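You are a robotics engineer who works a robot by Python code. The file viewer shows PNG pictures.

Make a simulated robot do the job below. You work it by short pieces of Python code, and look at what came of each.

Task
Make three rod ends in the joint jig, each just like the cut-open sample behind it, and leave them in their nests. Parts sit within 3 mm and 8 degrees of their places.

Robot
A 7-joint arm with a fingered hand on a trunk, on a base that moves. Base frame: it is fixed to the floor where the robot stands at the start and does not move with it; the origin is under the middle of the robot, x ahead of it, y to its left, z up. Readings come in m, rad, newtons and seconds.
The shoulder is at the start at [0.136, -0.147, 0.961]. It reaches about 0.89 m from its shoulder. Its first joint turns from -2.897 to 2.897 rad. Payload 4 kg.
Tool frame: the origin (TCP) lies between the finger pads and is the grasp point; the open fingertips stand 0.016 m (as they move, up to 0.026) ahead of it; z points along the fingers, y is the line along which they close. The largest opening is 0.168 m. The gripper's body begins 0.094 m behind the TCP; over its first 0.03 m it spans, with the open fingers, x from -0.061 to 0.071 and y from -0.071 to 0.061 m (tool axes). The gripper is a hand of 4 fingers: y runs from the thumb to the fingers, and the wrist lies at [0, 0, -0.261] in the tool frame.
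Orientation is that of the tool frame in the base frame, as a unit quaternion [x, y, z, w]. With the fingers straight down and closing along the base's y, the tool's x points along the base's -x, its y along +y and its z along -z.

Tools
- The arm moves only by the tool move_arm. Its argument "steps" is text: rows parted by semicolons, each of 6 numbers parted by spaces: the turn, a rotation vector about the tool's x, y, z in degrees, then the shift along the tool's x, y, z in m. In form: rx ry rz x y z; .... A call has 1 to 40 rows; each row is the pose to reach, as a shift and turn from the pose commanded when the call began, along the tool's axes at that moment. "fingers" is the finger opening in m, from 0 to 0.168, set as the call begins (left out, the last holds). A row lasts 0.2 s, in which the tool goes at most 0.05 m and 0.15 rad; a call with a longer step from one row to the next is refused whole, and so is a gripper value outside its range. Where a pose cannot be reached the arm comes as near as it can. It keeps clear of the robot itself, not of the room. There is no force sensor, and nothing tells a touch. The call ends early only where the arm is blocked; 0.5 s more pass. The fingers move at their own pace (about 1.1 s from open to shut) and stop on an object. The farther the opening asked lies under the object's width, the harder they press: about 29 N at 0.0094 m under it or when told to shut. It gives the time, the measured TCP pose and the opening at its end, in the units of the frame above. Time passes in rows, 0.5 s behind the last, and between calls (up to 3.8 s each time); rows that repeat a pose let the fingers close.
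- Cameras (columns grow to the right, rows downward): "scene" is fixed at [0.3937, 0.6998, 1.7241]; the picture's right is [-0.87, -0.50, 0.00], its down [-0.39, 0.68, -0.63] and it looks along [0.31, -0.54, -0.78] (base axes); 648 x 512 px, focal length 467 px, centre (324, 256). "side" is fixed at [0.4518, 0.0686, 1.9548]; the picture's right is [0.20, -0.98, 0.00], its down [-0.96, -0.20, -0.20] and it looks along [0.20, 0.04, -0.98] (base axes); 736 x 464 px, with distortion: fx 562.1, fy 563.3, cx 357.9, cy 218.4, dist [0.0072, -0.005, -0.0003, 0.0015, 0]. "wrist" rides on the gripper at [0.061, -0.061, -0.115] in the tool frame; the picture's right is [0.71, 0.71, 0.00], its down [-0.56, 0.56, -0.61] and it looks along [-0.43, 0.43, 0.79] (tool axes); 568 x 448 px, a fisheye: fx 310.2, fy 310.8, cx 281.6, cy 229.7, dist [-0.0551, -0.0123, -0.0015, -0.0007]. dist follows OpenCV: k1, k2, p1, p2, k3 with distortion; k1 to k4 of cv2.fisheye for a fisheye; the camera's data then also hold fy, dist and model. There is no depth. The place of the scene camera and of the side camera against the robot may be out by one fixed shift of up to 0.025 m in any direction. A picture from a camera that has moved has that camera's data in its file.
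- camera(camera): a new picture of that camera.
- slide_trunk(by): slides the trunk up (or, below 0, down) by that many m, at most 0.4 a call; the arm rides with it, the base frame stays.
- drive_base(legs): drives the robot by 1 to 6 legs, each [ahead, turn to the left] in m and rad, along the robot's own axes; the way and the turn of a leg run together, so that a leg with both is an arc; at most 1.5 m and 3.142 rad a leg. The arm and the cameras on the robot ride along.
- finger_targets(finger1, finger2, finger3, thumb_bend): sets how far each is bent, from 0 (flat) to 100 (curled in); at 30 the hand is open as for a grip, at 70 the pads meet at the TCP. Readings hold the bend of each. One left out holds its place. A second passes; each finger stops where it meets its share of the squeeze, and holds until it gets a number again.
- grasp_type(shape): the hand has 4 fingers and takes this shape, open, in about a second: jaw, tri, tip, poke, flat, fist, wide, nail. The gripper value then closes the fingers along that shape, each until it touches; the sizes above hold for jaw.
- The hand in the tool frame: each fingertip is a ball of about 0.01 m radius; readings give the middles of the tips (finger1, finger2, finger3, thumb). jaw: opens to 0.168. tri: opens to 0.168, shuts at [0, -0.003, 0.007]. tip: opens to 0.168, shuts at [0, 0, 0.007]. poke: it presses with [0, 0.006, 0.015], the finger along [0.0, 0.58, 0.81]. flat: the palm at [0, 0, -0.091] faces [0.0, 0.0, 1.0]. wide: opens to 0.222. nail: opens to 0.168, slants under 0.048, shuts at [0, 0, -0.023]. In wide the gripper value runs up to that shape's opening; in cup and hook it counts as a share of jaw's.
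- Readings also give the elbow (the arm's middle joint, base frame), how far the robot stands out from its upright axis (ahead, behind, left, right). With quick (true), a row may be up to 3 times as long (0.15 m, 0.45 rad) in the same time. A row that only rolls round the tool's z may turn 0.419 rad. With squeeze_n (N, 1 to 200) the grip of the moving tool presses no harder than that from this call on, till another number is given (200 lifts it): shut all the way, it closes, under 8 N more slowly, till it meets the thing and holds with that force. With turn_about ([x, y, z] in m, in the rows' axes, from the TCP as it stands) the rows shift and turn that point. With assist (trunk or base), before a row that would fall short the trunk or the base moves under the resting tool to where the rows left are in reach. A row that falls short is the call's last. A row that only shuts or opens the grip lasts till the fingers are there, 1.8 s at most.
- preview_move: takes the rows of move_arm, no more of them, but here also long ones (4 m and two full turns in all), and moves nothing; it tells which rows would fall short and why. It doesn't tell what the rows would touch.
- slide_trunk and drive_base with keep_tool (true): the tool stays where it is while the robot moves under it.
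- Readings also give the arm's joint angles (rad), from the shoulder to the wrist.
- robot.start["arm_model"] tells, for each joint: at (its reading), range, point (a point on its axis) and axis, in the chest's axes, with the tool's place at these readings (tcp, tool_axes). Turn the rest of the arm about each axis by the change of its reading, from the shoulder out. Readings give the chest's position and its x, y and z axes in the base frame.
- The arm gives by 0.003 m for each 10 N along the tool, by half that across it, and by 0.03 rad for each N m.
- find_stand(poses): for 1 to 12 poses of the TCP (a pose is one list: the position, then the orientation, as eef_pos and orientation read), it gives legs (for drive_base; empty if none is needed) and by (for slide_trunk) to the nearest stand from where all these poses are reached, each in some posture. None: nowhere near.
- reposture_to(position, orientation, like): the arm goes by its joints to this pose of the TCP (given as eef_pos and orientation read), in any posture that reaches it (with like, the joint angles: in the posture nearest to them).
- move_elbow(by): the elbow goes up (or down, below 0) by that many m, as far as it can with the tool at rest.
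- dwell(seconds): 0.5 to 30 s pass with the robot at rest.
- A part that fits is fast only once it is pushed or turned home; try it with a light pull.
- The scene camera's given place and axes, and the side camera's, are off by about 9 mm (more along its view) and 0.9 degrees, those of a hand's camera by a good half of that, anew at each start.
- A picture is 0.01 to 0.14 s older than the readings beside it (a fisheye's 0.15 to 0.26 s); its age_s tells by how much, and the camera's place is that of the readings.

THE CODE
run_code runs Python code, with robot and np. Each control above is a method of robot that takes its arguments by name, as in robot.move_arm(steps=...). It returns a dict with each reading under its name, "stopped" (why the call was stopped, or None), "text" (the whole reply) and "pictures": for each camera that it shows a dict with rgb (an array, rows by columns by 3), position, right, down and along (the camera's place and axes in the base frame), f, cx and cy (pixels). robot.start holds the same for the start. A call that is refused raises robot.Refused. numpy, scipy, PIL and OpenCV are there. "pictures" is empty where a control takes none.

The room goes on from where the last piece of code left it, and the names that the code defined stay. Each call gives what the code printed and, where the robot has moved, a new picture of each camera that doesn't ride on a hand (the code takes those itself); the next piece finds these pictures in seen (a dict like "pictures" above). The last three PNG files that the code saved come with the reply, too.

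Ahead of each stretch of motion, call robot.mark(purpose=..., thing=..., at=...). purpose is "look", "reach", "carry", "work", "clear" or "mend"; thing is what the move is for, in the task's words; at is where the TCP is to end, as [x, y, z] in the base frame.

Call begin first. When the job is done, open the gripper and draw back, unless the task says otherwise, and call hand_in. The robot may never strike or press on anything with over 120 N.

Request:
begin()

```text
The code runs in /workdir/runs/start0.
t: 0.0
eef_pos: [0.4134, -0.195, 1.0863]
orientation: [0.0, 1.0, -0.001, 0.0]
grip_width: 0.168
shape: jaw
bend: [30.0, 30.0, 30.0, 30.0]
fingertips: [[0.0924, 0.0002, 0.0075], [-0.0003, 0.0926, 0.0076], [-0.0928, 0.0005, 0.0076], [-0.0001, -0.0936, 0.0073]]
joint angles: [1.094, -0.923, -0.152, 1.703, -0.01, 1.59, -1.731]
elbow: [0.1322, -0.1478, 1.3098]
trunk travel left (down, up): [-0.525, 0.065]
robot x, y, heading: [-0.0015, -0.0004, -0.001]
stands out: [0.519, 0.255, 0.267, 0.299]
chest position: [0.0003, 0.0005, 1.041]
chest axes: [[1.0, 0.0, 0.0], [0.0, 1.0, 0.0], [0.0, 0.0, 1.0]]
at 0 s; pictures: scene, side
```

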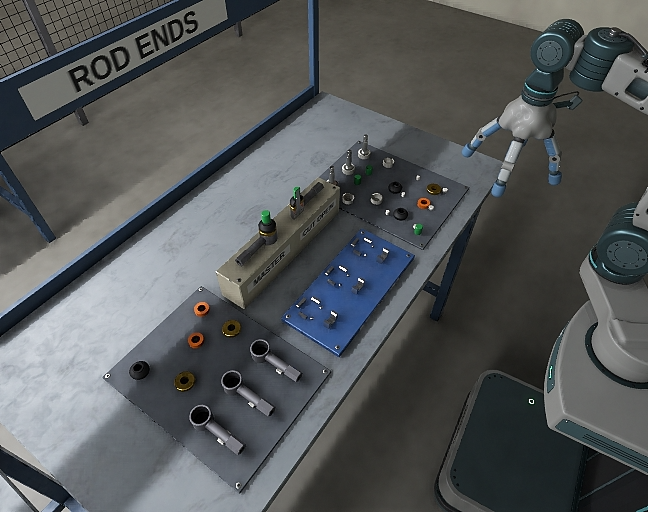

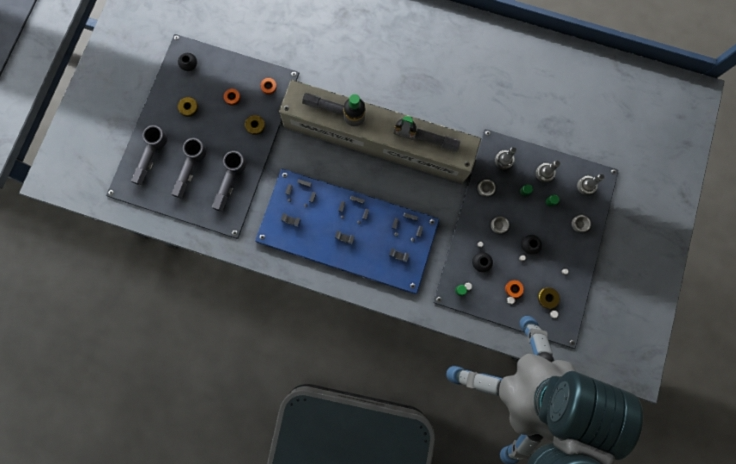

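```python
from PIL import Image
import cv2, os
print(os.getcwd())
print({k:(v if k not in('pictures','text') else None) for k,v in robot.start.items()})
P=robot.start['pictures']
for k,v in P.items():
    print(k,{a:b for a,b in v.items() if a!='rgb'})
def crop(img,x0,y0,x1,y1,s,name,interp=cv2.INTER_CUBIC,gain=1.0):
    c=img[y0:y1,x0:x1]
    c=cv2.resize(c,None,fx=s,fy=s,interpolation=interp)
    if gain!=1: c=np.clip(c.astype(float)*gain,0,255).astype(np.uint8)
    Image.fromarray(c).save(name)
crop(P['scene']['rgb'],200,120,480,370,4,'a.png',gain=1.3)
crop(P['side']['rgb'],420,110,640,360,5,'b.png',gain=1.3)
crop(P['side']['rgb'],240,60,500,300,5,'c.png',gain=1.3)
```

```text
/workdir/runs/start0
{'stopped': None, 'text': None, 't': 0.0, 'eef_pos': [0.4134, -0.195, 1.0863], 'orientation': [0.0, 1.0, -0.001, 0.0], 'grip_width': 0.168, 'shape': 'jaw', 'bend': [30.0, 30.0, 30.0, 30.0], 'fingertips': [[0.0924, 0.0002, 0.0075], [-0.0003, 0.0926, 0.0076], [-0.0928, 0.0005, 0.0076], [-0.0001, -0.0936, 0.0073]], 'joint angles': [1.094, -0.923, -0.152, 1.703, -0.01, 1.59, -1.731], 'elbow': [0.1322, -0.1478, 1.3098], 'trunk travel left (down, up)': [-0.525, 0.065], 'robot x, y, heading': [-0.0015, -0.0004, -0.001], 'stands out': [0.519, 0.255, 0.267, 0.299], 'chest position': [0.0003, 0.0005, 1.041], 'chest axes': [[1.0, 0.0, 0.0], [0.0, 1.0, 0.0], [0.0, 0.0, 1.0]], 'pictures': None, 'arm_model': {'at': [1.09345, -0.9238, -0.15254, 1.70414, -0.00977, 1.58999, -1.73084], 'range': [[-2.86234, 2.86234], [-2.35619, 2.35619], [-1.46608, 2.05949], [0.03491, 2.56563], [-1.46608, 1.46608], [-2.00713, 2.00713], [-3.00197, 3.00197]], 'point': [[0.06, 0.0, -0.1597], [0.1363, -0.1474, -0.0797], [0.1363, -0.1474, 0.0001], [0.132, -0.1467, 0.2648], [0.3398, -0.1823, 0.3048], [0.4137, -0.1942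, 0.3062], [0.4137, -0.1942, 0.2362]], 'axis': [[0.0, 0.0, -1.0], [0.0, 0.0, -1.0], [0.1689, 0.9856, 0.0], [0.1689, 0.9856, 0.0], [0.0189, -0.0033, -0.9998], [0.1593, 0.9872, -0.0002], [0.0, -0.0002, -1.0]], 'slides': [False, False, False, False, False, False, False], 'tcp': [0.4137, -0.1943, 0.0454], 'tool_axes': [[-1.0, 0.0, 0.0], [0.0, 1.0, -0.0002], [0.0, -0.0002, -1.0]]}}
scene {'position': array([0.3937, 0.6998, 1.7241]), 'right': array([-0.8682, -0.4962,  0.    ]), 'down': array([-0.387 ,  0.6772, -0.6258]), 'along': array([ 0.3106, -0.5433, -0.78  ]), 'f': 466.9, 'cx': 324.0, 'cy': 256.0, 'age_s': 0.048}
wrist {'position': array([ 0.3535, -0.255 ,  1.2009]), 'right': array([-7.070e-01,  7.072e-01,  1.000e-04]), 'down': array([0.557 , 0.5567, 0.6162]), 'along': array([ 0.4357,  0.4357, -0.7876]), 'f': 310.2, 'cx': 281.6, 'cy': 229.7, 'fy': 310.8, 'dist': array([-0.0551, -0.0123, -0.0015, -0.0007]), 'model': 'fisheye', 'age_s': 0.228}
side {'position': array([0.4518, 0.0686, 1.9548]), 'right': array([ 0.2031, -0.9792,  0.    ]), 'down': array([-0.9584, -0.1988, -0.2048]), 'along': array([ 0.2005,  0.0416, -0.9788]), 'f': 562.1, 'cx': 357.9, 'cy': 218.4, 'fy': 563.3, 'dist': array([ 0.0072, -0.005 , -0.0003,  0.0015,  0.    ]), 'model': 'radial', 'age_s': 0.05}
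at 0 s; pictures: a.png, b.png, c.png
```

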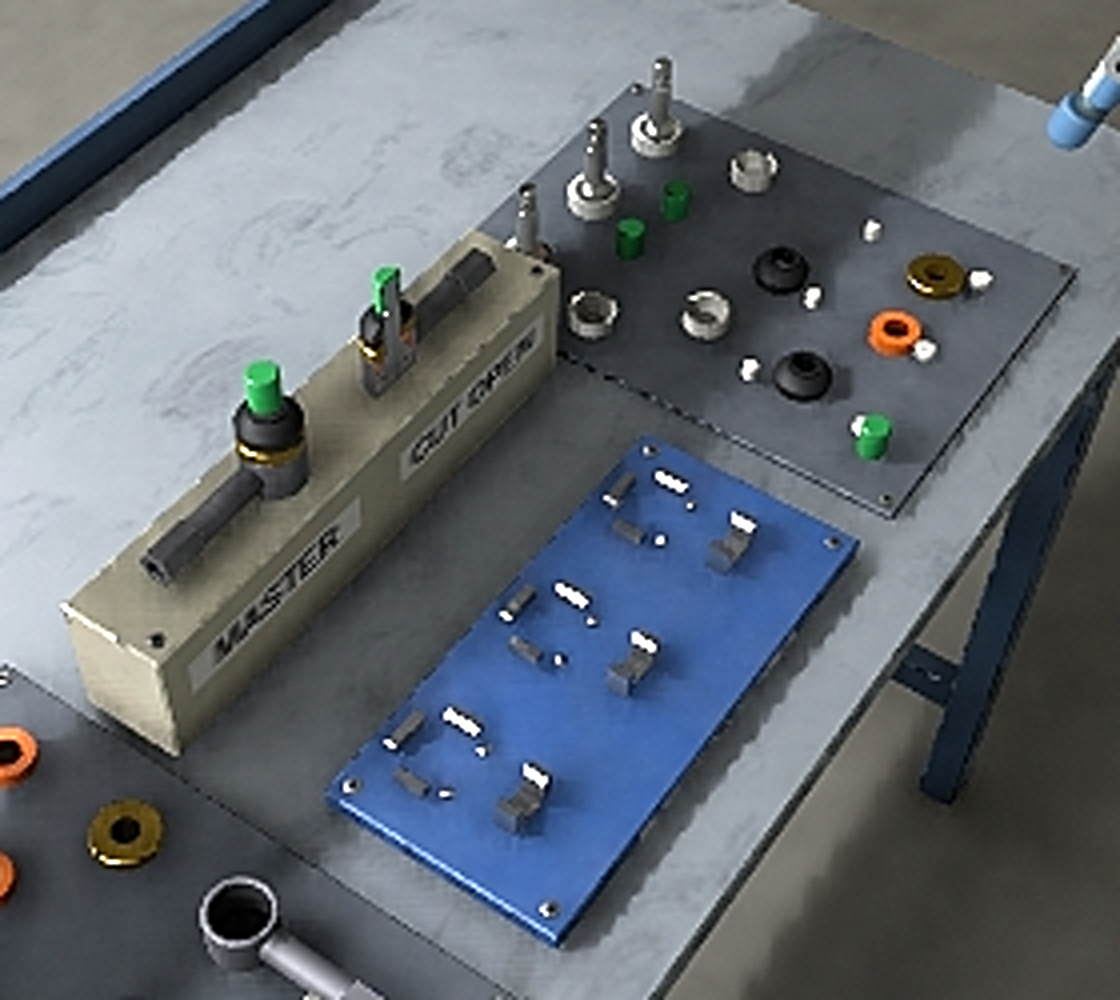

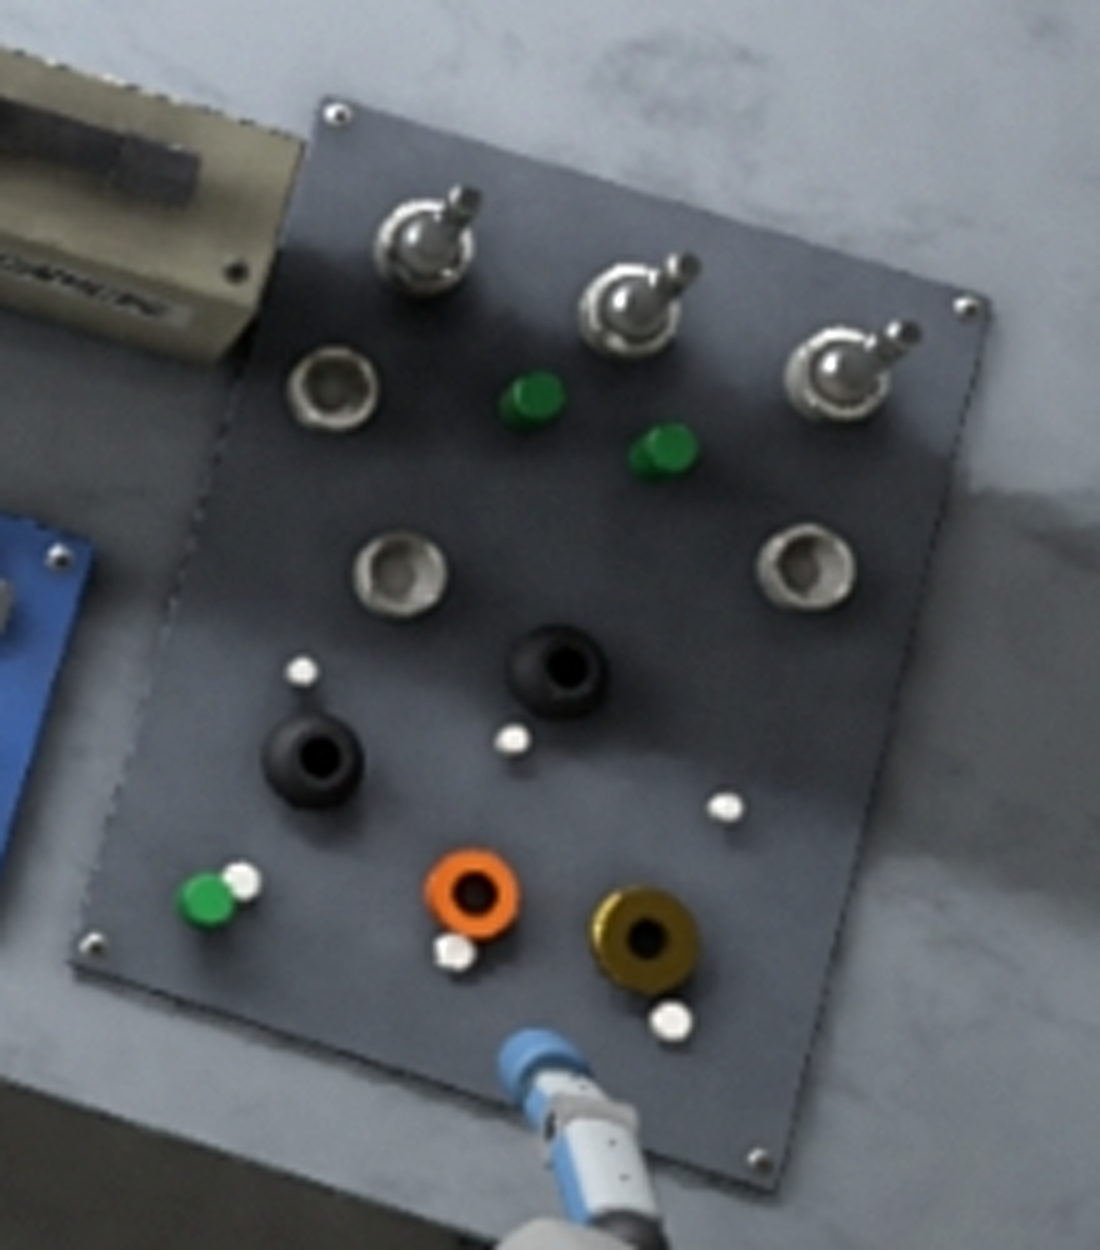

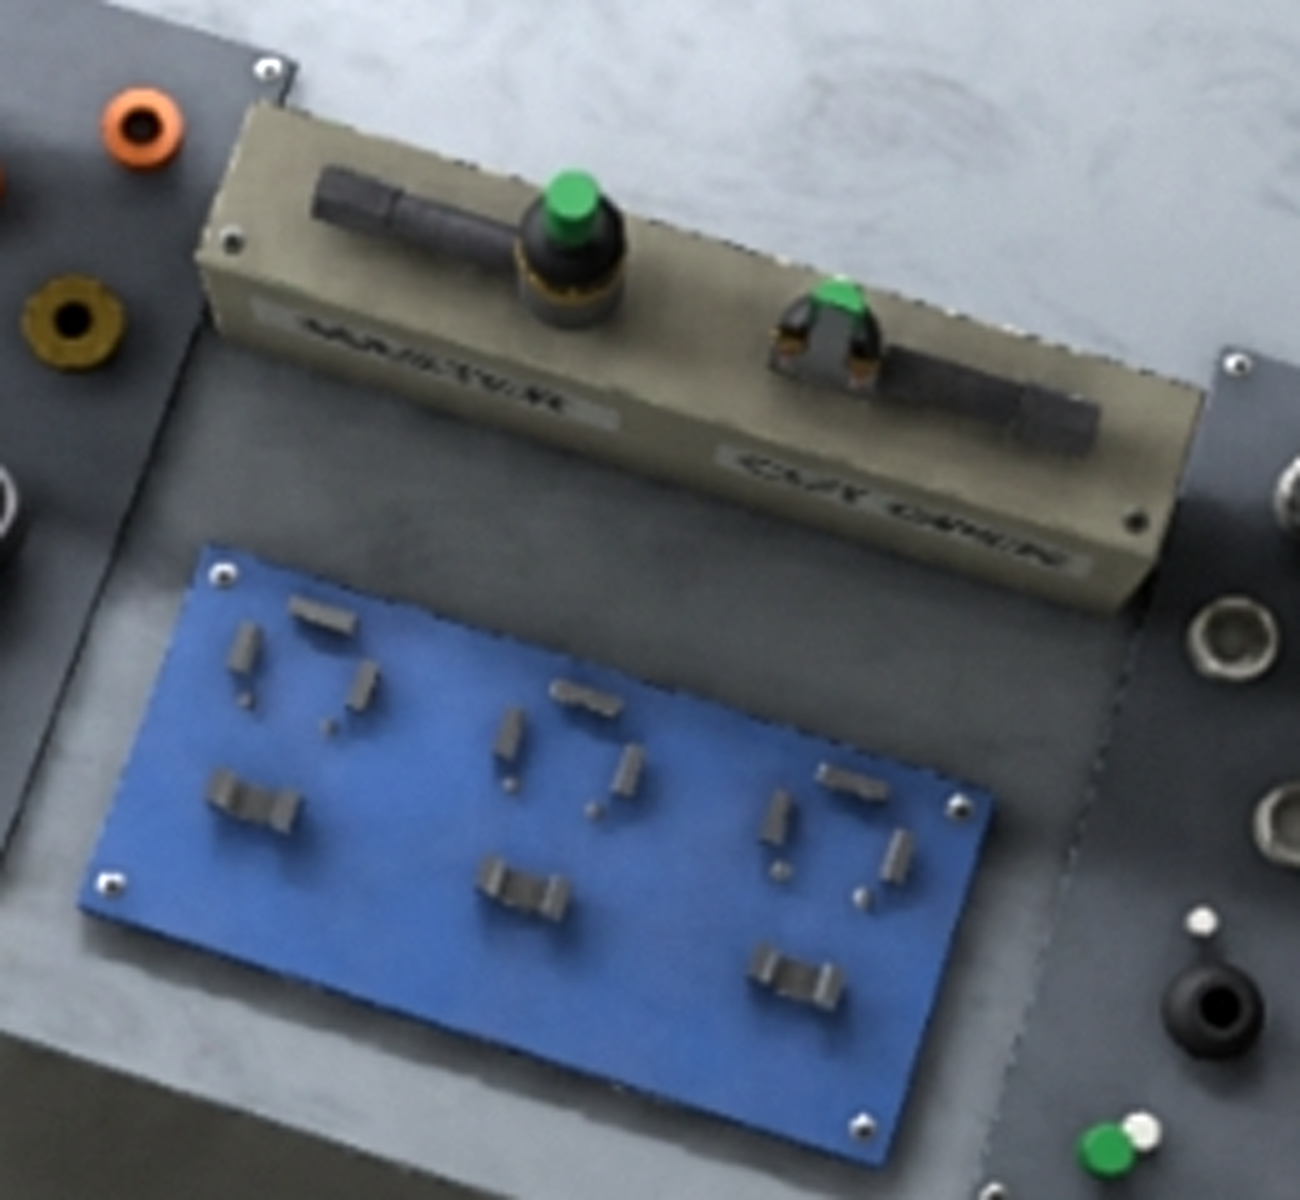

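```python
Image.fromarray(cv2.resize(P['wrist']['rgb'],None,fx=2,fy=2,interpolation=cv2.INTER_CUBIC)).save('a.png')
crop(P['scene']['rgb'],90,270,350,500,5,'b.png',gain=1.3)
crop(P['side']['rgb'],100,25,310,245,5,'c.png',gain=1.3)
```

```text
at 0 s; pictures: a.png, b.png, c.png
```

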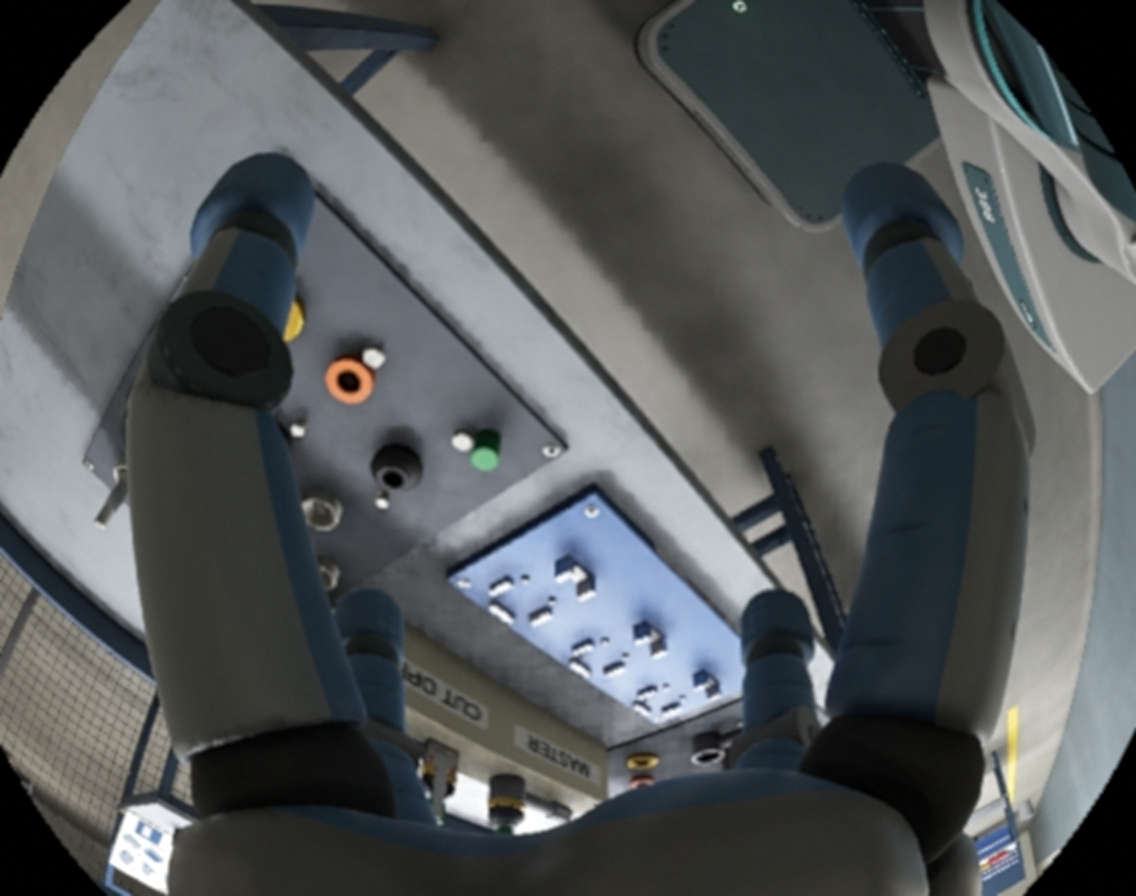

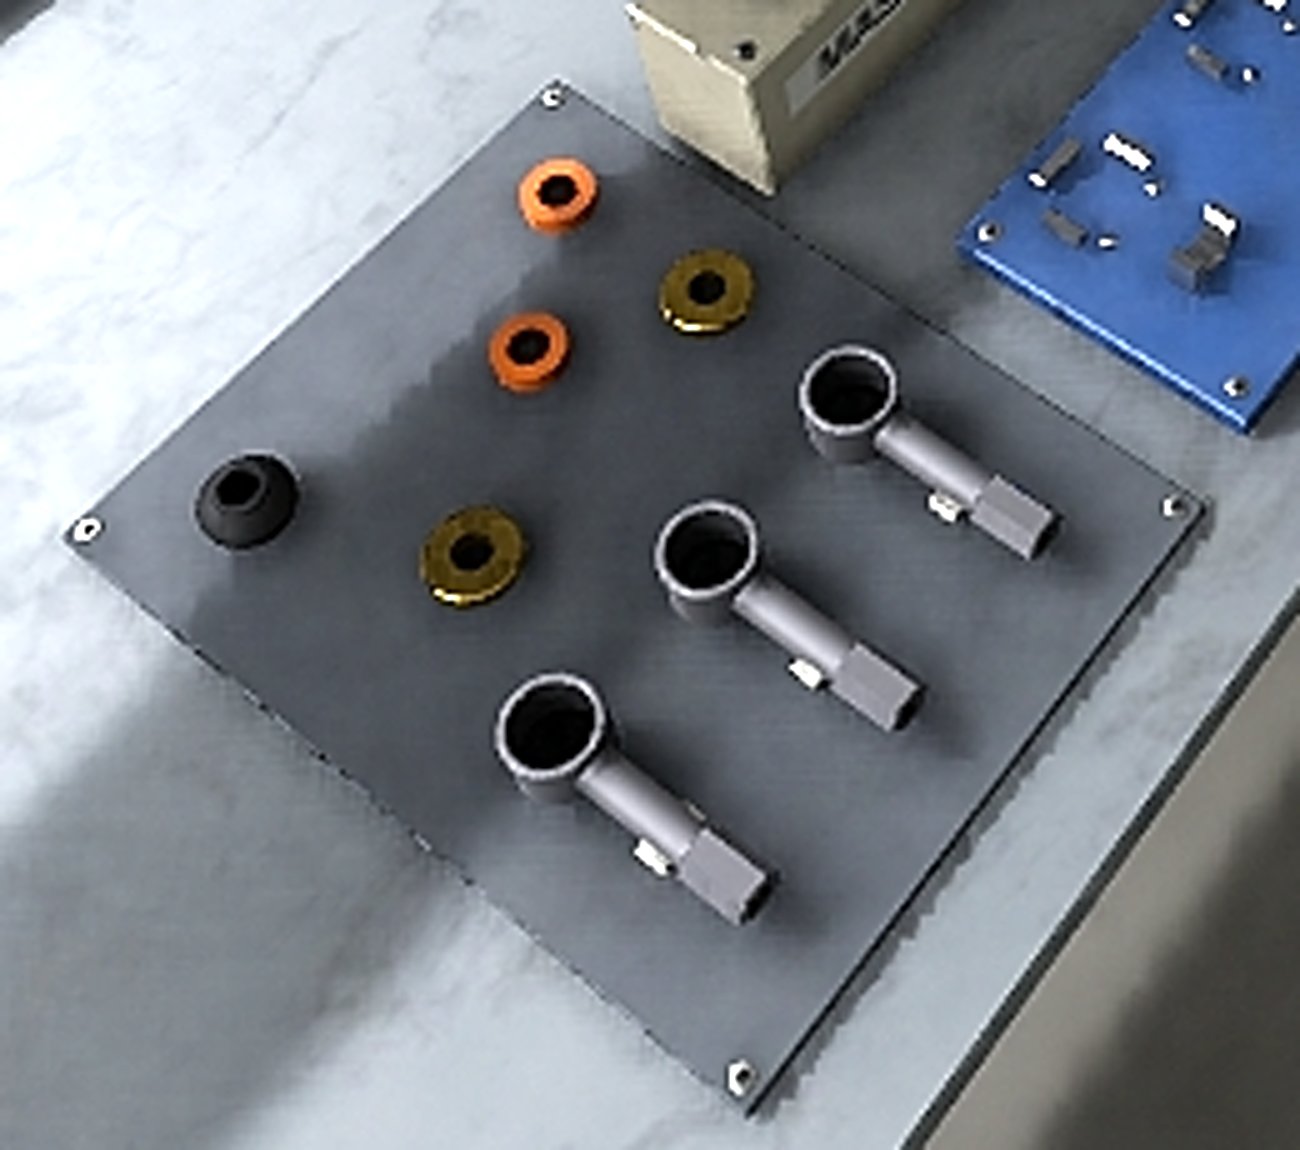

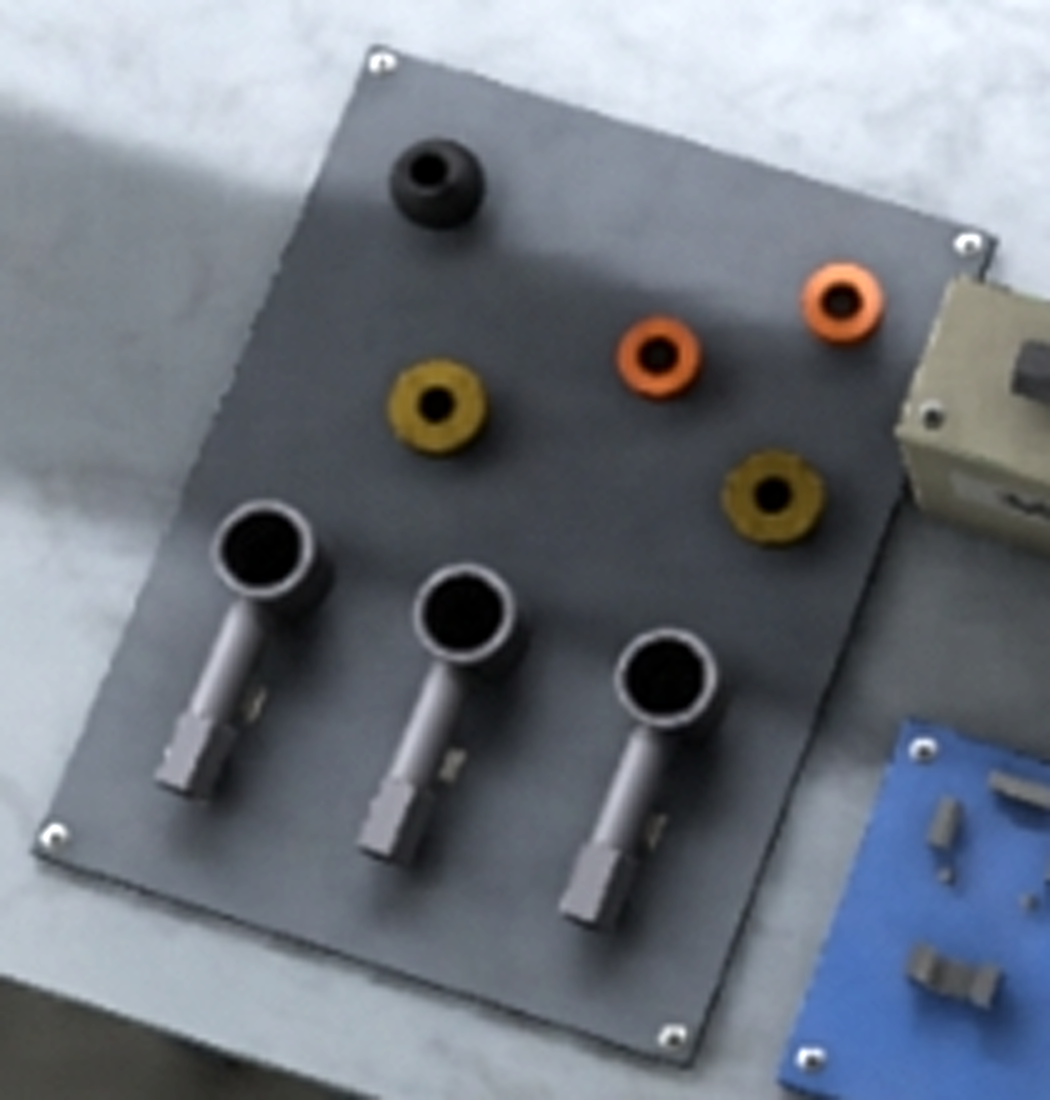

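```python
def avg(cam,n=8):
    ims=[]
    for i in range(n):
        r=robot.camera(camera=cam); p=r['pictures'][cam]; ims.append(p['rgb'].astype(float))
    p=dict(p); p['rgbf']=np.mean(ims,0); p['rgb']=np.clip(p['rgbf']+.5,0,255).astype(np.uint8); p['sd']=np.std(ims,0).mean()
    p['eef_pos']=r.get('eef_pos'); p['orientation']=r.get('orientation')
    return p
S0={c:avg(c) for c in ('scene','side','wrist')}
print({c:S0[c]['sd'] for c in S0})
print(robot.camera(camera='wrist')['text'])
crop(S0['scene']['rgb'],230,170,340,275,11,'a.png',gain=1.4,interp=cv2.INTER_LANCZOS4)
crop(S0['side']['rgb'],330,85,470,165,10,'b.png',gain=1.5,interp=cv2.INTER_LANCZOS4)
crop(S0['wrist']['rgb'][::-1,::-1].copy(),568-310,448-430,568-190,448-340,10,'c.png',gain=1.5,interp=cv2.INTER_LANCZOS4)
```

```text
{'scene': np.float64(0.6979242886382286), 'side': np.float64(0.6902886368597666), 'wrist': np.float64(5.4977884222443425)}
taken
at 0 s; pictures: a.png, b.png, c.png
```

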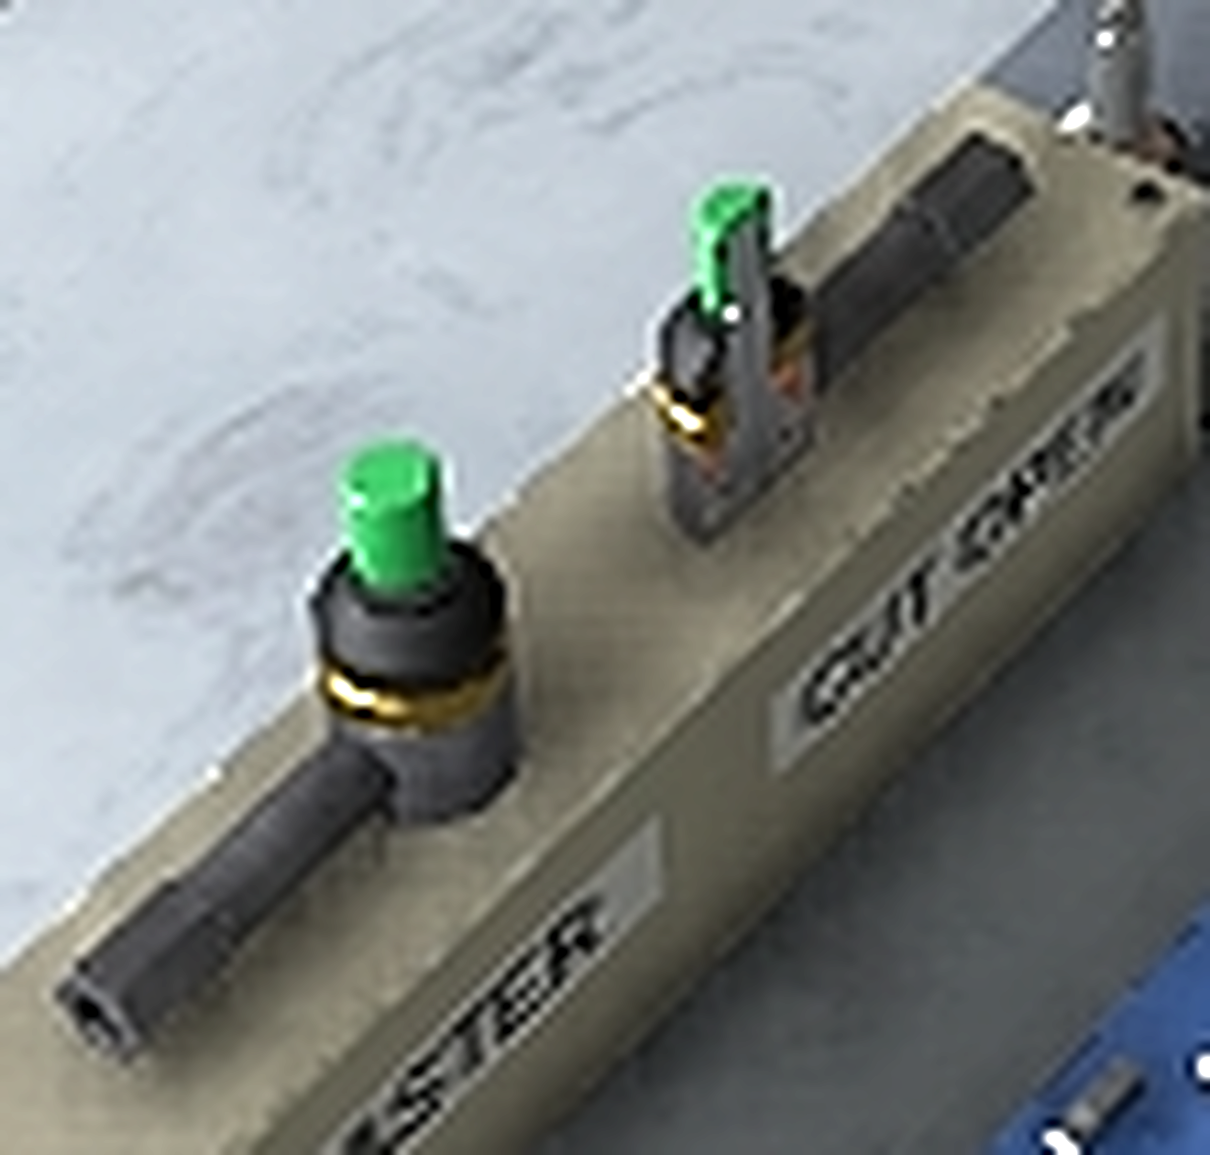

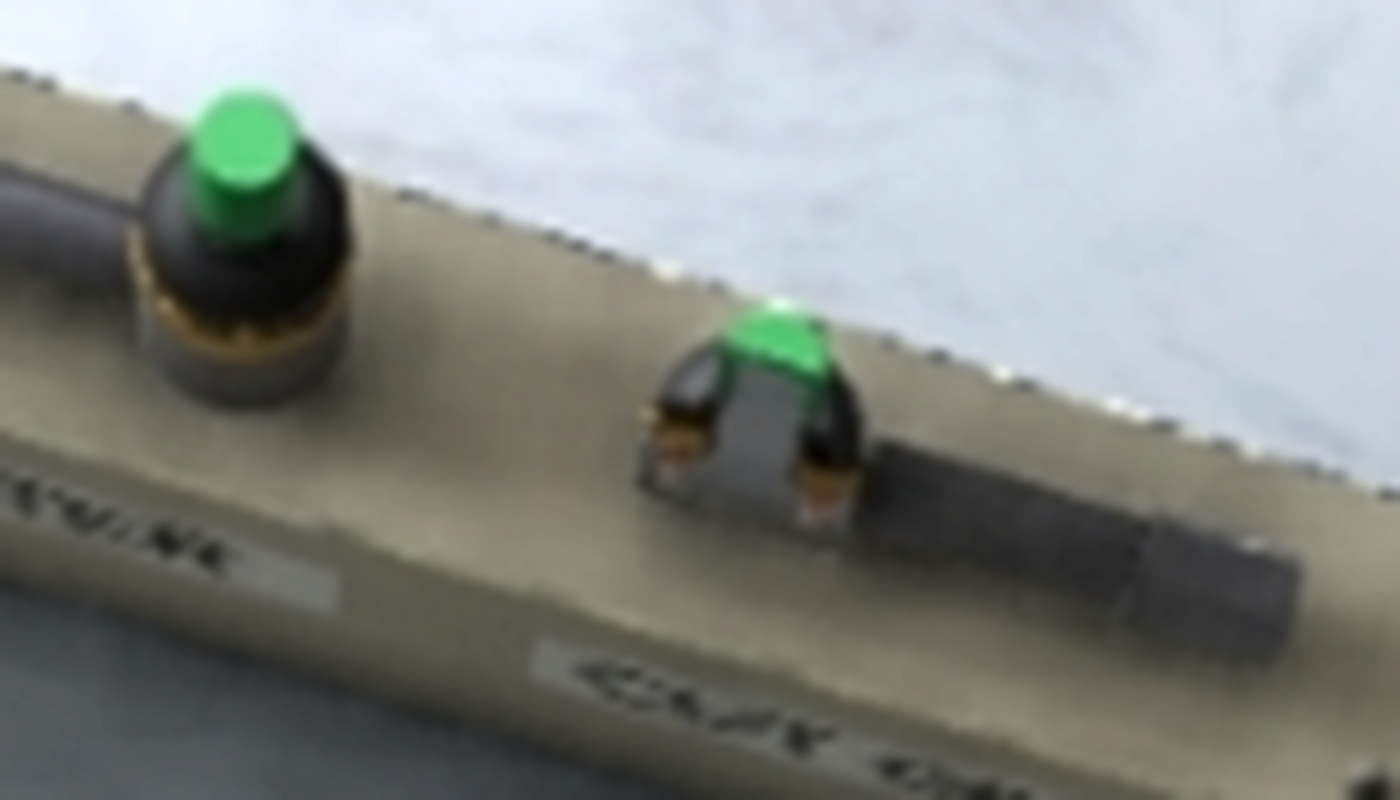

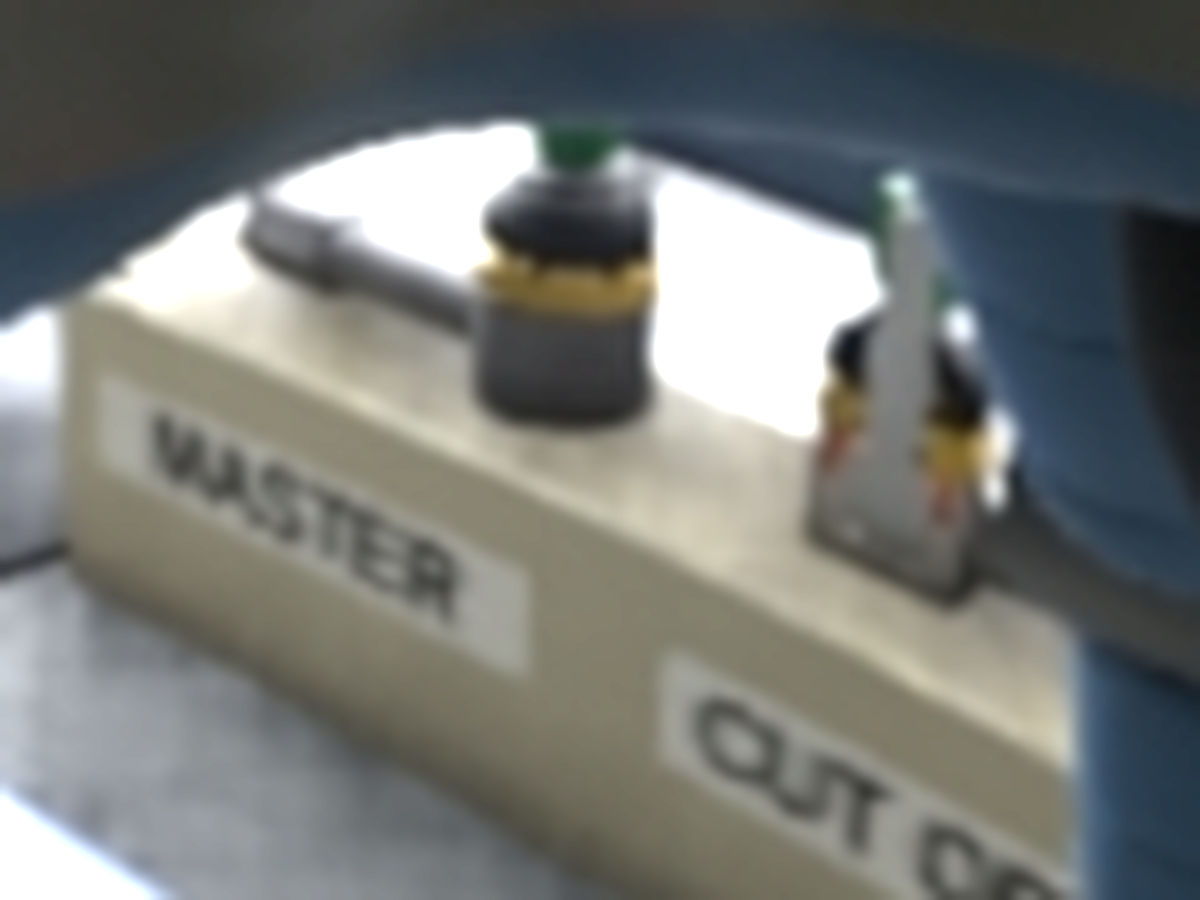

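```python
from scipy.spatial.transform import Rotation as Rot
from scipy.optimize import least_squares
np.set_printoptions(precision=4,suppress=True,linewidth=160)
def camR(p): return np.array([p['right'],p['down'],p['along']]).T  # cam->base
def orth(R):
    u,s,vt=np.linalg.svd(R); return u@vt
def proj_c(p,Xc):
    Xc=np.atleast_2d(Xc); fx=p['f']; fy=p.get('fy',fx); m=p.get('model')
    if m=='fisheye':
        r=np.hypot(Xc[:,0],Xc[:,1]); th=np.arctan2(r,Xc[:,2]); k=p['dist']
        td=th*(1+k[0]*th**2+k[1]*th**4+k[2]*th**6+k[3]*th**8)
        s=td/np.maximum(r,1e-12); x=Xc[:,0]*s; y=Xc[:,1]*s
    else:
        x=Xc[:,0]/Xc[:,2]; y=Xc[:,1]/Xc[:,2]
        if m=='radial':
            k1,k2,p1,p2,k3=p['dist']; r2=x*x+y*y; g=1+k1*r2+k2*r2**2+k3*r2**3
            x,y=x*g+2*p1*x*y+p2*(r2+2*x*x), y*g+p1*(r2+2*y*y)+2*p2*x*y
    return np.stack([fx*x+p['cx'],fy*y+p['cy']],1)
def proj(p,X):
    R=orth(camR(p)); return proj_c(p,(np.atleast_2d(X)-p['position'])@R)
def ray_c(p,uv):
    uv=np.atleast_2d(np.array(uv,float)); fx=p['f']; fy=p.get('fy',fx); m=p.get('model')
    x=(uv[:,0]-p['cx'])/fx; y=(uv[:,1]-p['cy'])/fy
    if m=='fisheye':
        td=np.hypot(x,y); th=td.copy(); k=p['dist']
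        for i in range(20):
            f=th*(1+k[0]*th**2+k[1]*th**4+k[2]*th**6+k[3]*th**8)-td
            d=1+3*k[0]*th**2+5*k[1]*th**4+7*k[2]*th**6+9*k[3]*th**8
            th-=f/d
        s=np.sin(th)/np.maximum(td,1e-12); d=np.stack([x*s,y*s,np.cos(th)],1)
    else:
        if m=='radial':
            K=np.array([[fx,0,p['cx']],[0,fy,p['cy']],[0,0,1.]])
            q=cv2.undistortPoints(uv.reshape(-1,1,2),K,np.array(p['dist'])).reshape(-1,2); x,y=q[:,0],q[:,1]
        d=np.stack([x,y,np.ones_like(x)],1); d/=np.linalg.norm(d,axis=1)[:,None]
    return d
def ray(p,uv): return ray_c(p,uv)@orth(camR(p)).T
def onz(p,uv,z):
    d=ray(p,uv); t=(z-p['position'][2])/d[:,2]; return p['position']+d*t[:,None]
def tri(obs):
    A=np.zeros((3,3)); b=np.zeros(3)
    for p,uv in obs:
        d=ray(p,uv)[0]; M=np.eye(3)-np.outer(d,d); A+=M; b+=M@p['position']
    X=np.linalg.solve(A,b); return X,[float(np.linalg.norm(proj(p,X)[0]-uv)) for p,uv in obs]
def u(x,y,x0,y0,s): return np.array([x0+(x+.5)/s-.5,y0+(y+.5)/s-.5])
sc,sd,wr=S0['scene'],S0['side'],S0['wrist']
pts={
'jigNL':[(sc,u(548,908,200,120,4)),(sd,u(111,884,240,60,5))],
'jigFL':[(sc,u(349,785,200,120,4)),(sd,u(223,575,240,60,5))],
'jigFR':[(sc,u(649,450,200,120,4)),(sd,u(959,806,240,60,5)),(wr,u(463,583,0,0,2))],
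'jigNR':[(sc,u(832,542,200,120,4)),(sd,u(862,1127,240,60,5)),(wr,u(591,511,0,0,2))],
'RtNL':[(sc,u(885,498,200,120,4)),(sd,u(92,944,420,110,5)),(wr,u(551,451,0,0,2))],
'RtNR':[(sc,u(1064,269,200,120,4)),(sd,u(760,1160,420,110,5))],
'RtFR':[(sc,u(636,89,200,120,4)),(sd,u(966,306,420,110,5)),(wr,u(91,466,0,0,2))],
'LtFR':[(sc,u(552,97,90,270,5)),(sd,u(968,243,100,25,5))],
'LtFL':[(sc,u(87,529,90,270,5)),(sd,u(382,63,100,25,5))],
'LtNL':[(sc,u(741,1076,90,270,5)),(sd,u(53,836,100,25,5))],
'LtNR':[(sc,u(1173,506,90,270,5)),(sd,u(673,1037,100,25,5))],
'h1':[(sc,u(552,725,90,270,5)),(sd,u(264,549,100,25,5))],
'h2':[(sc,u(707,549,90,270,5)),(sd,u(464,612,100,25,5))],
'h3':[(sc,u(848,389,90,270,5)),(sd,u(666,677,100,25,5))],
'mastercap':[(sc,u(390,475,230,170,11)),(sd,u(245,140,330,85,10))],
'blockL':[(sc,u(157,639,200,120,4)),(sd,u(232,241,240,60,5))],
'blockR':[(sc,u(538,270,200,120,4)),(sd,u(1136,521,240,60,5))],
'cap1':[(sc,u(874,426,200,120,4)),(sd,u(207,899,420,110,5)),(wr,u(484,457,0,0,2))],
'orange1':[(sc,u(895,328,200,120,4)),(sd,u(474,893,420,110,5)),(wr,u(349,381,0,0,2))],
'stud3':[(sc,u(662,62,200,120,4)),(sd,u(902,333,420,110,5))],
'stud2':[(sc,u(596,124,200,120,4)),(sd,u(682,267,420,110,5))],
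'stud1':[(sc,u(528,188,200,120,4)),(sd,u(464,199,420,110,5))],
}
for k,o in pts.items():
    X,e=tri(o[:2]); print(k,X,np.round(e,1), (tri(o) if len(o)>2 else ''))
ims=[robot.camera(camera='wrist')['pictures']['wrist']['rgb'] for i in range(5)]
print([i.mean() for i in ims])
```

```text
jigNL [0.5991 0.2931 0.8616] [1.3 1.3] 
jigFL [0.731  0.2793 0.8563] [1.9 2.1] 
jigFR [ 0.7033 -0.0309  0.84  ] [0.9 1.1] (array([ 0.7023, -0.0277,  0.8493]), [2.0268825419617604, 1.1495783673594095, 2.0478138037378346])
jigNR [ 0.5698 -0.0156  0.8445] [0.1 0.1] (array([ 0.5686, -0.0127,  0.8501]), [0.5232468915198261, 1.348345383708912, 1.1889319419578392])
RtNL [ 0.5561 -0.0712  0.8363] [0.3 0.3] (array([ 0.5551, -0.0689,  0.8398]), [0.5018837778886042, 0.9595474950894674, 1.1434756959254433])
RtNR [ 0.5293 -0.3447  0.8201] [0.7 0.9] 
RtFR [ 0.894  -0.3896  0.8083] [0.8 1.1] (array([ 0.8884, -0.3791,  0.8303]), [3.755011408927119, 0.7997249217117216, 4.597262977431608])
LtFR [0.9509 0.3123 0.8454] [3.7 4. ] 
LtFL [0.9739 0.5725 0.8556] [5.4 5.1] 
LtNL [0.6204 0.6066 0.8717] [3.5 3. ] 
LtNR [0.5967 0.3498 0.8566] [1.6 1.6] 
h1 [0.7462 0.5482 0.8899] [4.3 3.9] 
h2 [0.7389 0.4651 0.886 ] [3.6 3.5] 
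h3 [0.7313 0.3811 0.8818] [2.9 2.9] 
mastercap [0.8541 0.159  1.0063] [2.8 3.4] 
blockL [0.8398 0.291  0.9324] [3.2 3.5] 
blockR [ 0.8091 -0.0716  0.9133] [1.5 2. ] 
cap1 [ 0.5815 -0.1101  0.8514] [0.5 0.6] (array([ 0.581 , -0.1073,  0.8565]), [0.6811370559501163, 1.2905928268978373, 0.8897255955150922])
orange1 [ 0.6074 -0.2159  0.8344] [0.5 0.6] (array([ 0.6074, -0.2129,  0.8403]), [0.8031289540584368, 1.3822525473082607, 1.6524857426915367])
stud3 [ 0.8492 -0.3356  0.8849] [0.5 0.7] 
stud2 [ 0.8572 -0.2468  0.8872] [0.7 1. ] 
stud1 [ 0.8636 -0.1573  0.8937] [1.3 1.8] 
[np.float64(91.37552266725352), np.float64(89.770432490778), np.float64(93.14673064428236), np.float64(86.12630339327633), np.float64(85.75262119592556)]
at 0 s; pictures: none, as the robot has not moved
```

```python
crop(S0['scene']['rgb'],400,0,648,512,2.5,'a.png',gain=1.4)
crop(S0['side']['rgb'],0,0,736,464,2,'b.png',gain=1.4)
def qdown(yaw_deg):
    R=Rot.from_euler('z',yaw_deg,degrees=True)*Rot.from_quat([0,1,0,0]); return R
z0=0.84
items={'boot_L':(187,61),'brassL1':(187,106),'brassL2':(254,124),'orL1':(231,96),'orL2':(268,85),'h1':(152,134),'h3':(233,160),'stud1':(505,159),'stud3':(587,184),'cap1':(461,290),'brassR':(549,298),'n1':(300,196),'n3':(406,229)}
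pp={k:onz(sd,v,0.85)[0] for k,v in items.items()}
for k,v in pp.items(): print(k,v)
print('edge',onz(sd,[(20,193),(657,402)],0.835))
for yaw in (0,-45):
    poses=[list(pp[k]+[0,0,0.03])+list(qdown(yaw).as_quat()) for k in list(pp)[:12]]
    print(robot.find_stand(poses=[[float(x) for x in p] for p in poses])['text'])
```

```text
boot_L [0.939  0.5421 0.85  ]
brassL1 [0.8404 0.5152 0.85  ]
brassL2 [0.8303 0.368  0.85  ]
orL1 [0.8808 0.4304 0.85  ]
orL2 [0.9208 0.36   0.85  ]
h1 [0.766 0.57  0.85 ]
h3 [0.7457 0.3915 0.85  ]
stud1 [ 0.8609 -0.1544  0.85  ]
stud3 [ 0.8421 -0.3249  0.85  ]
cap1 [ 0.5793 -0.1107  0.85  ]
brassR [ 0.5989 -0.2806  0.85  ]
n1 [0.6996 0.2398 0.85  ]
n3 [0.6765 0.017  0.85  ]
edge [[ 0.5921  0.8073  0.835 ]
 [ 0.4482 -0.5117  0.835 ]]
legs: None
by: None
legs: None
by: None
at 0 s; pictures: scene, side, a.png, b.png
```

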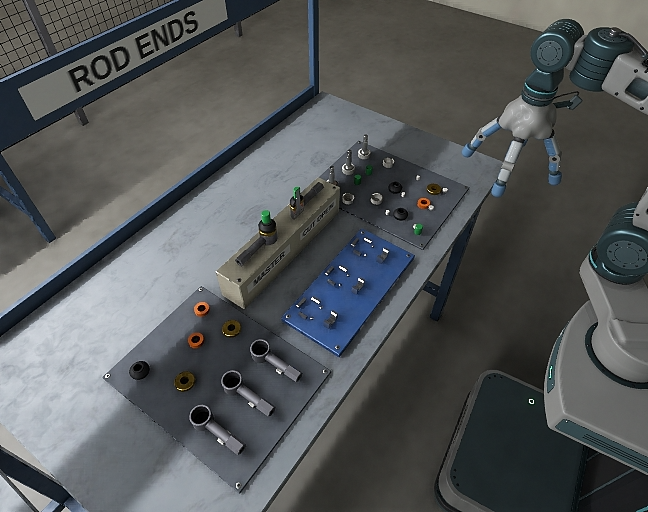

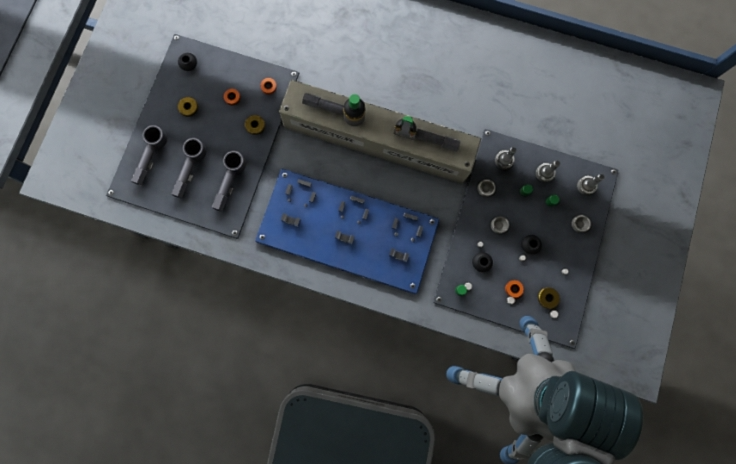

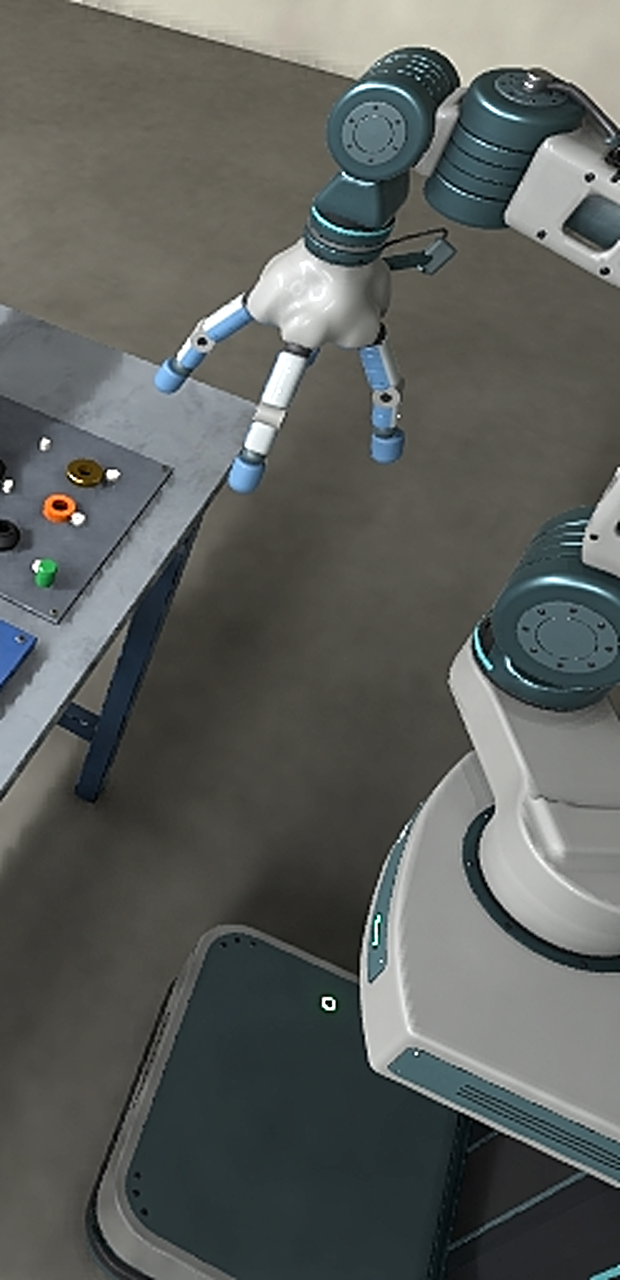

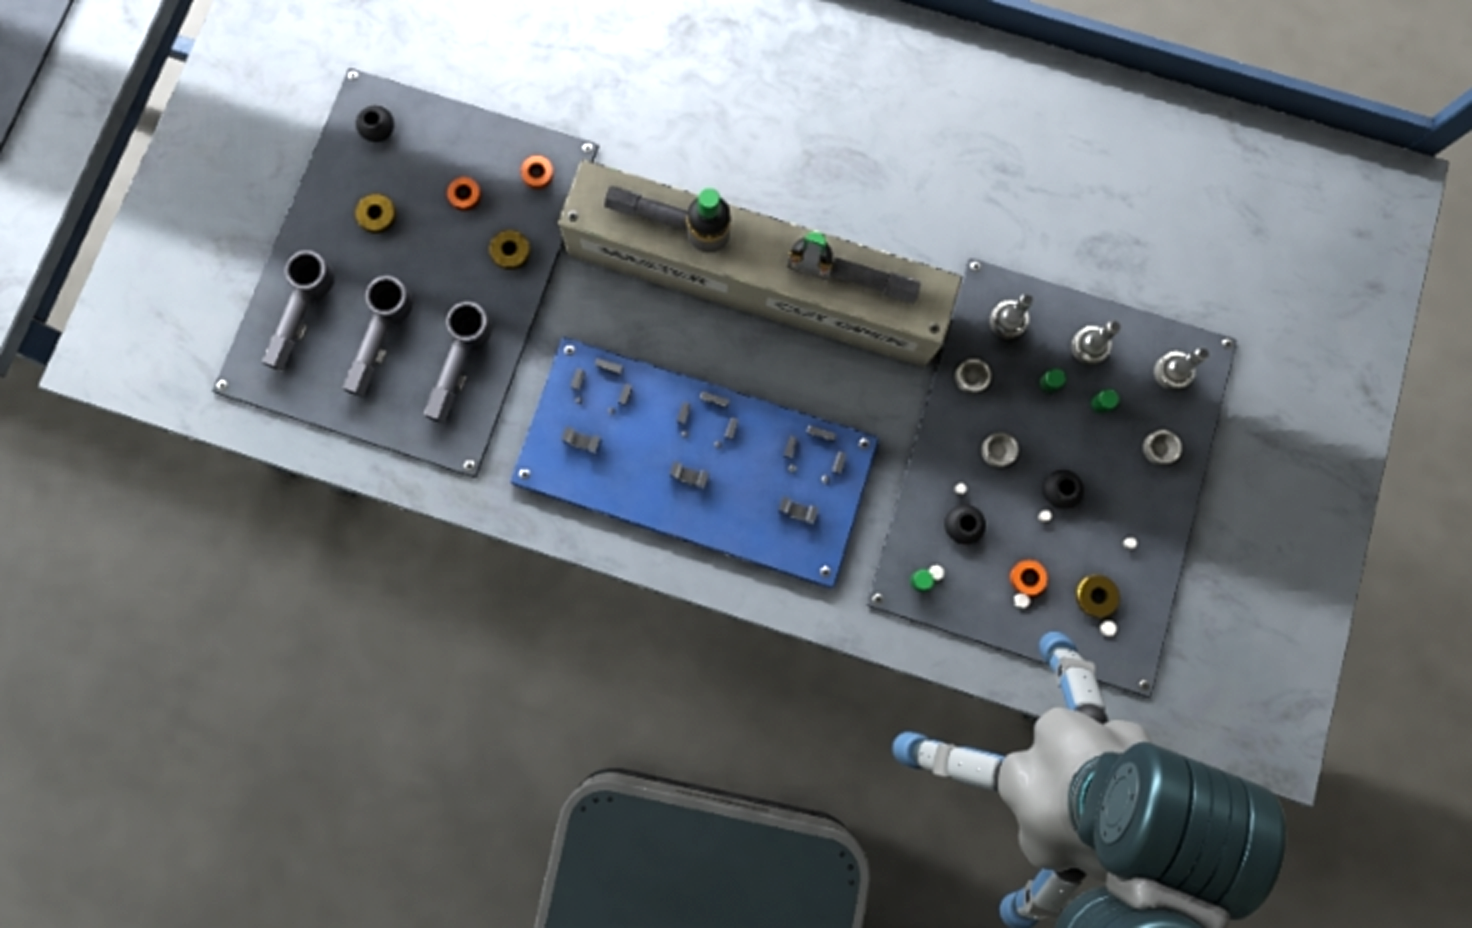

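```python
crop(S0['wrist']['rgb'],400,0,568,260,4,'a.png',gain=1.3)
crop(S0['scene']['rgb'],510,270,648,480,5,'b.png',gain=1.4)
print(tri([(sc,u(372,1072,400,0,2.5)),(wr,u(1090,390,0,0,2))]))
print(tri([(sc,u(377,932,400,0,2.5)),(wr,u(982,205,0,0,2))]))
print(tri([(sc,u(329,1003,400,0,2.5)),(wr,u(740,6,0,0,2))]))
for sub in (['boot_L','stud3'],['boot_L','stud1','n1','n3'],['brassL1','orL2','h1','stud3','brassR','cap1','n1','n3']):
    poses=[list(pp[k]+[0,0,0.01])+list(qdown(-45).as_quat()) for k in sub]
    print(sub,robot.find_stand(poses=[[float(x) for x in p] for p in poses])['text'])
```

```text
(array([0.1569, 0.2314, 0.8464]), [12.00624834723391, 8.318572736332168])
(array([0.1607, 0.0531, 0.7499]), [8.750870270654163, 8.025886494006466])
(array([ 0.0892, -0.1476,  0.2355]), [2.208582625103507, 1.7873387806274248])
['boot_L', 'stud3'] legs: None
by: None
['boot_L', 'stud1', 'n1', 'n3'] legs: [[0.0, 0.518], [0.6047, 0.0], [0.0, -0.257]]
by: -0.2
['brassL1', 'orL2', 'h1', 'stud3', 'brassR', 'cap1', 'n1', 'n3'] legs: [[0.0, 0.244], [0.3092, 0.0], [0.0, 0.803]]
by: 0.0
at 0 s; pictures: scene, side, a.png, b.png
```

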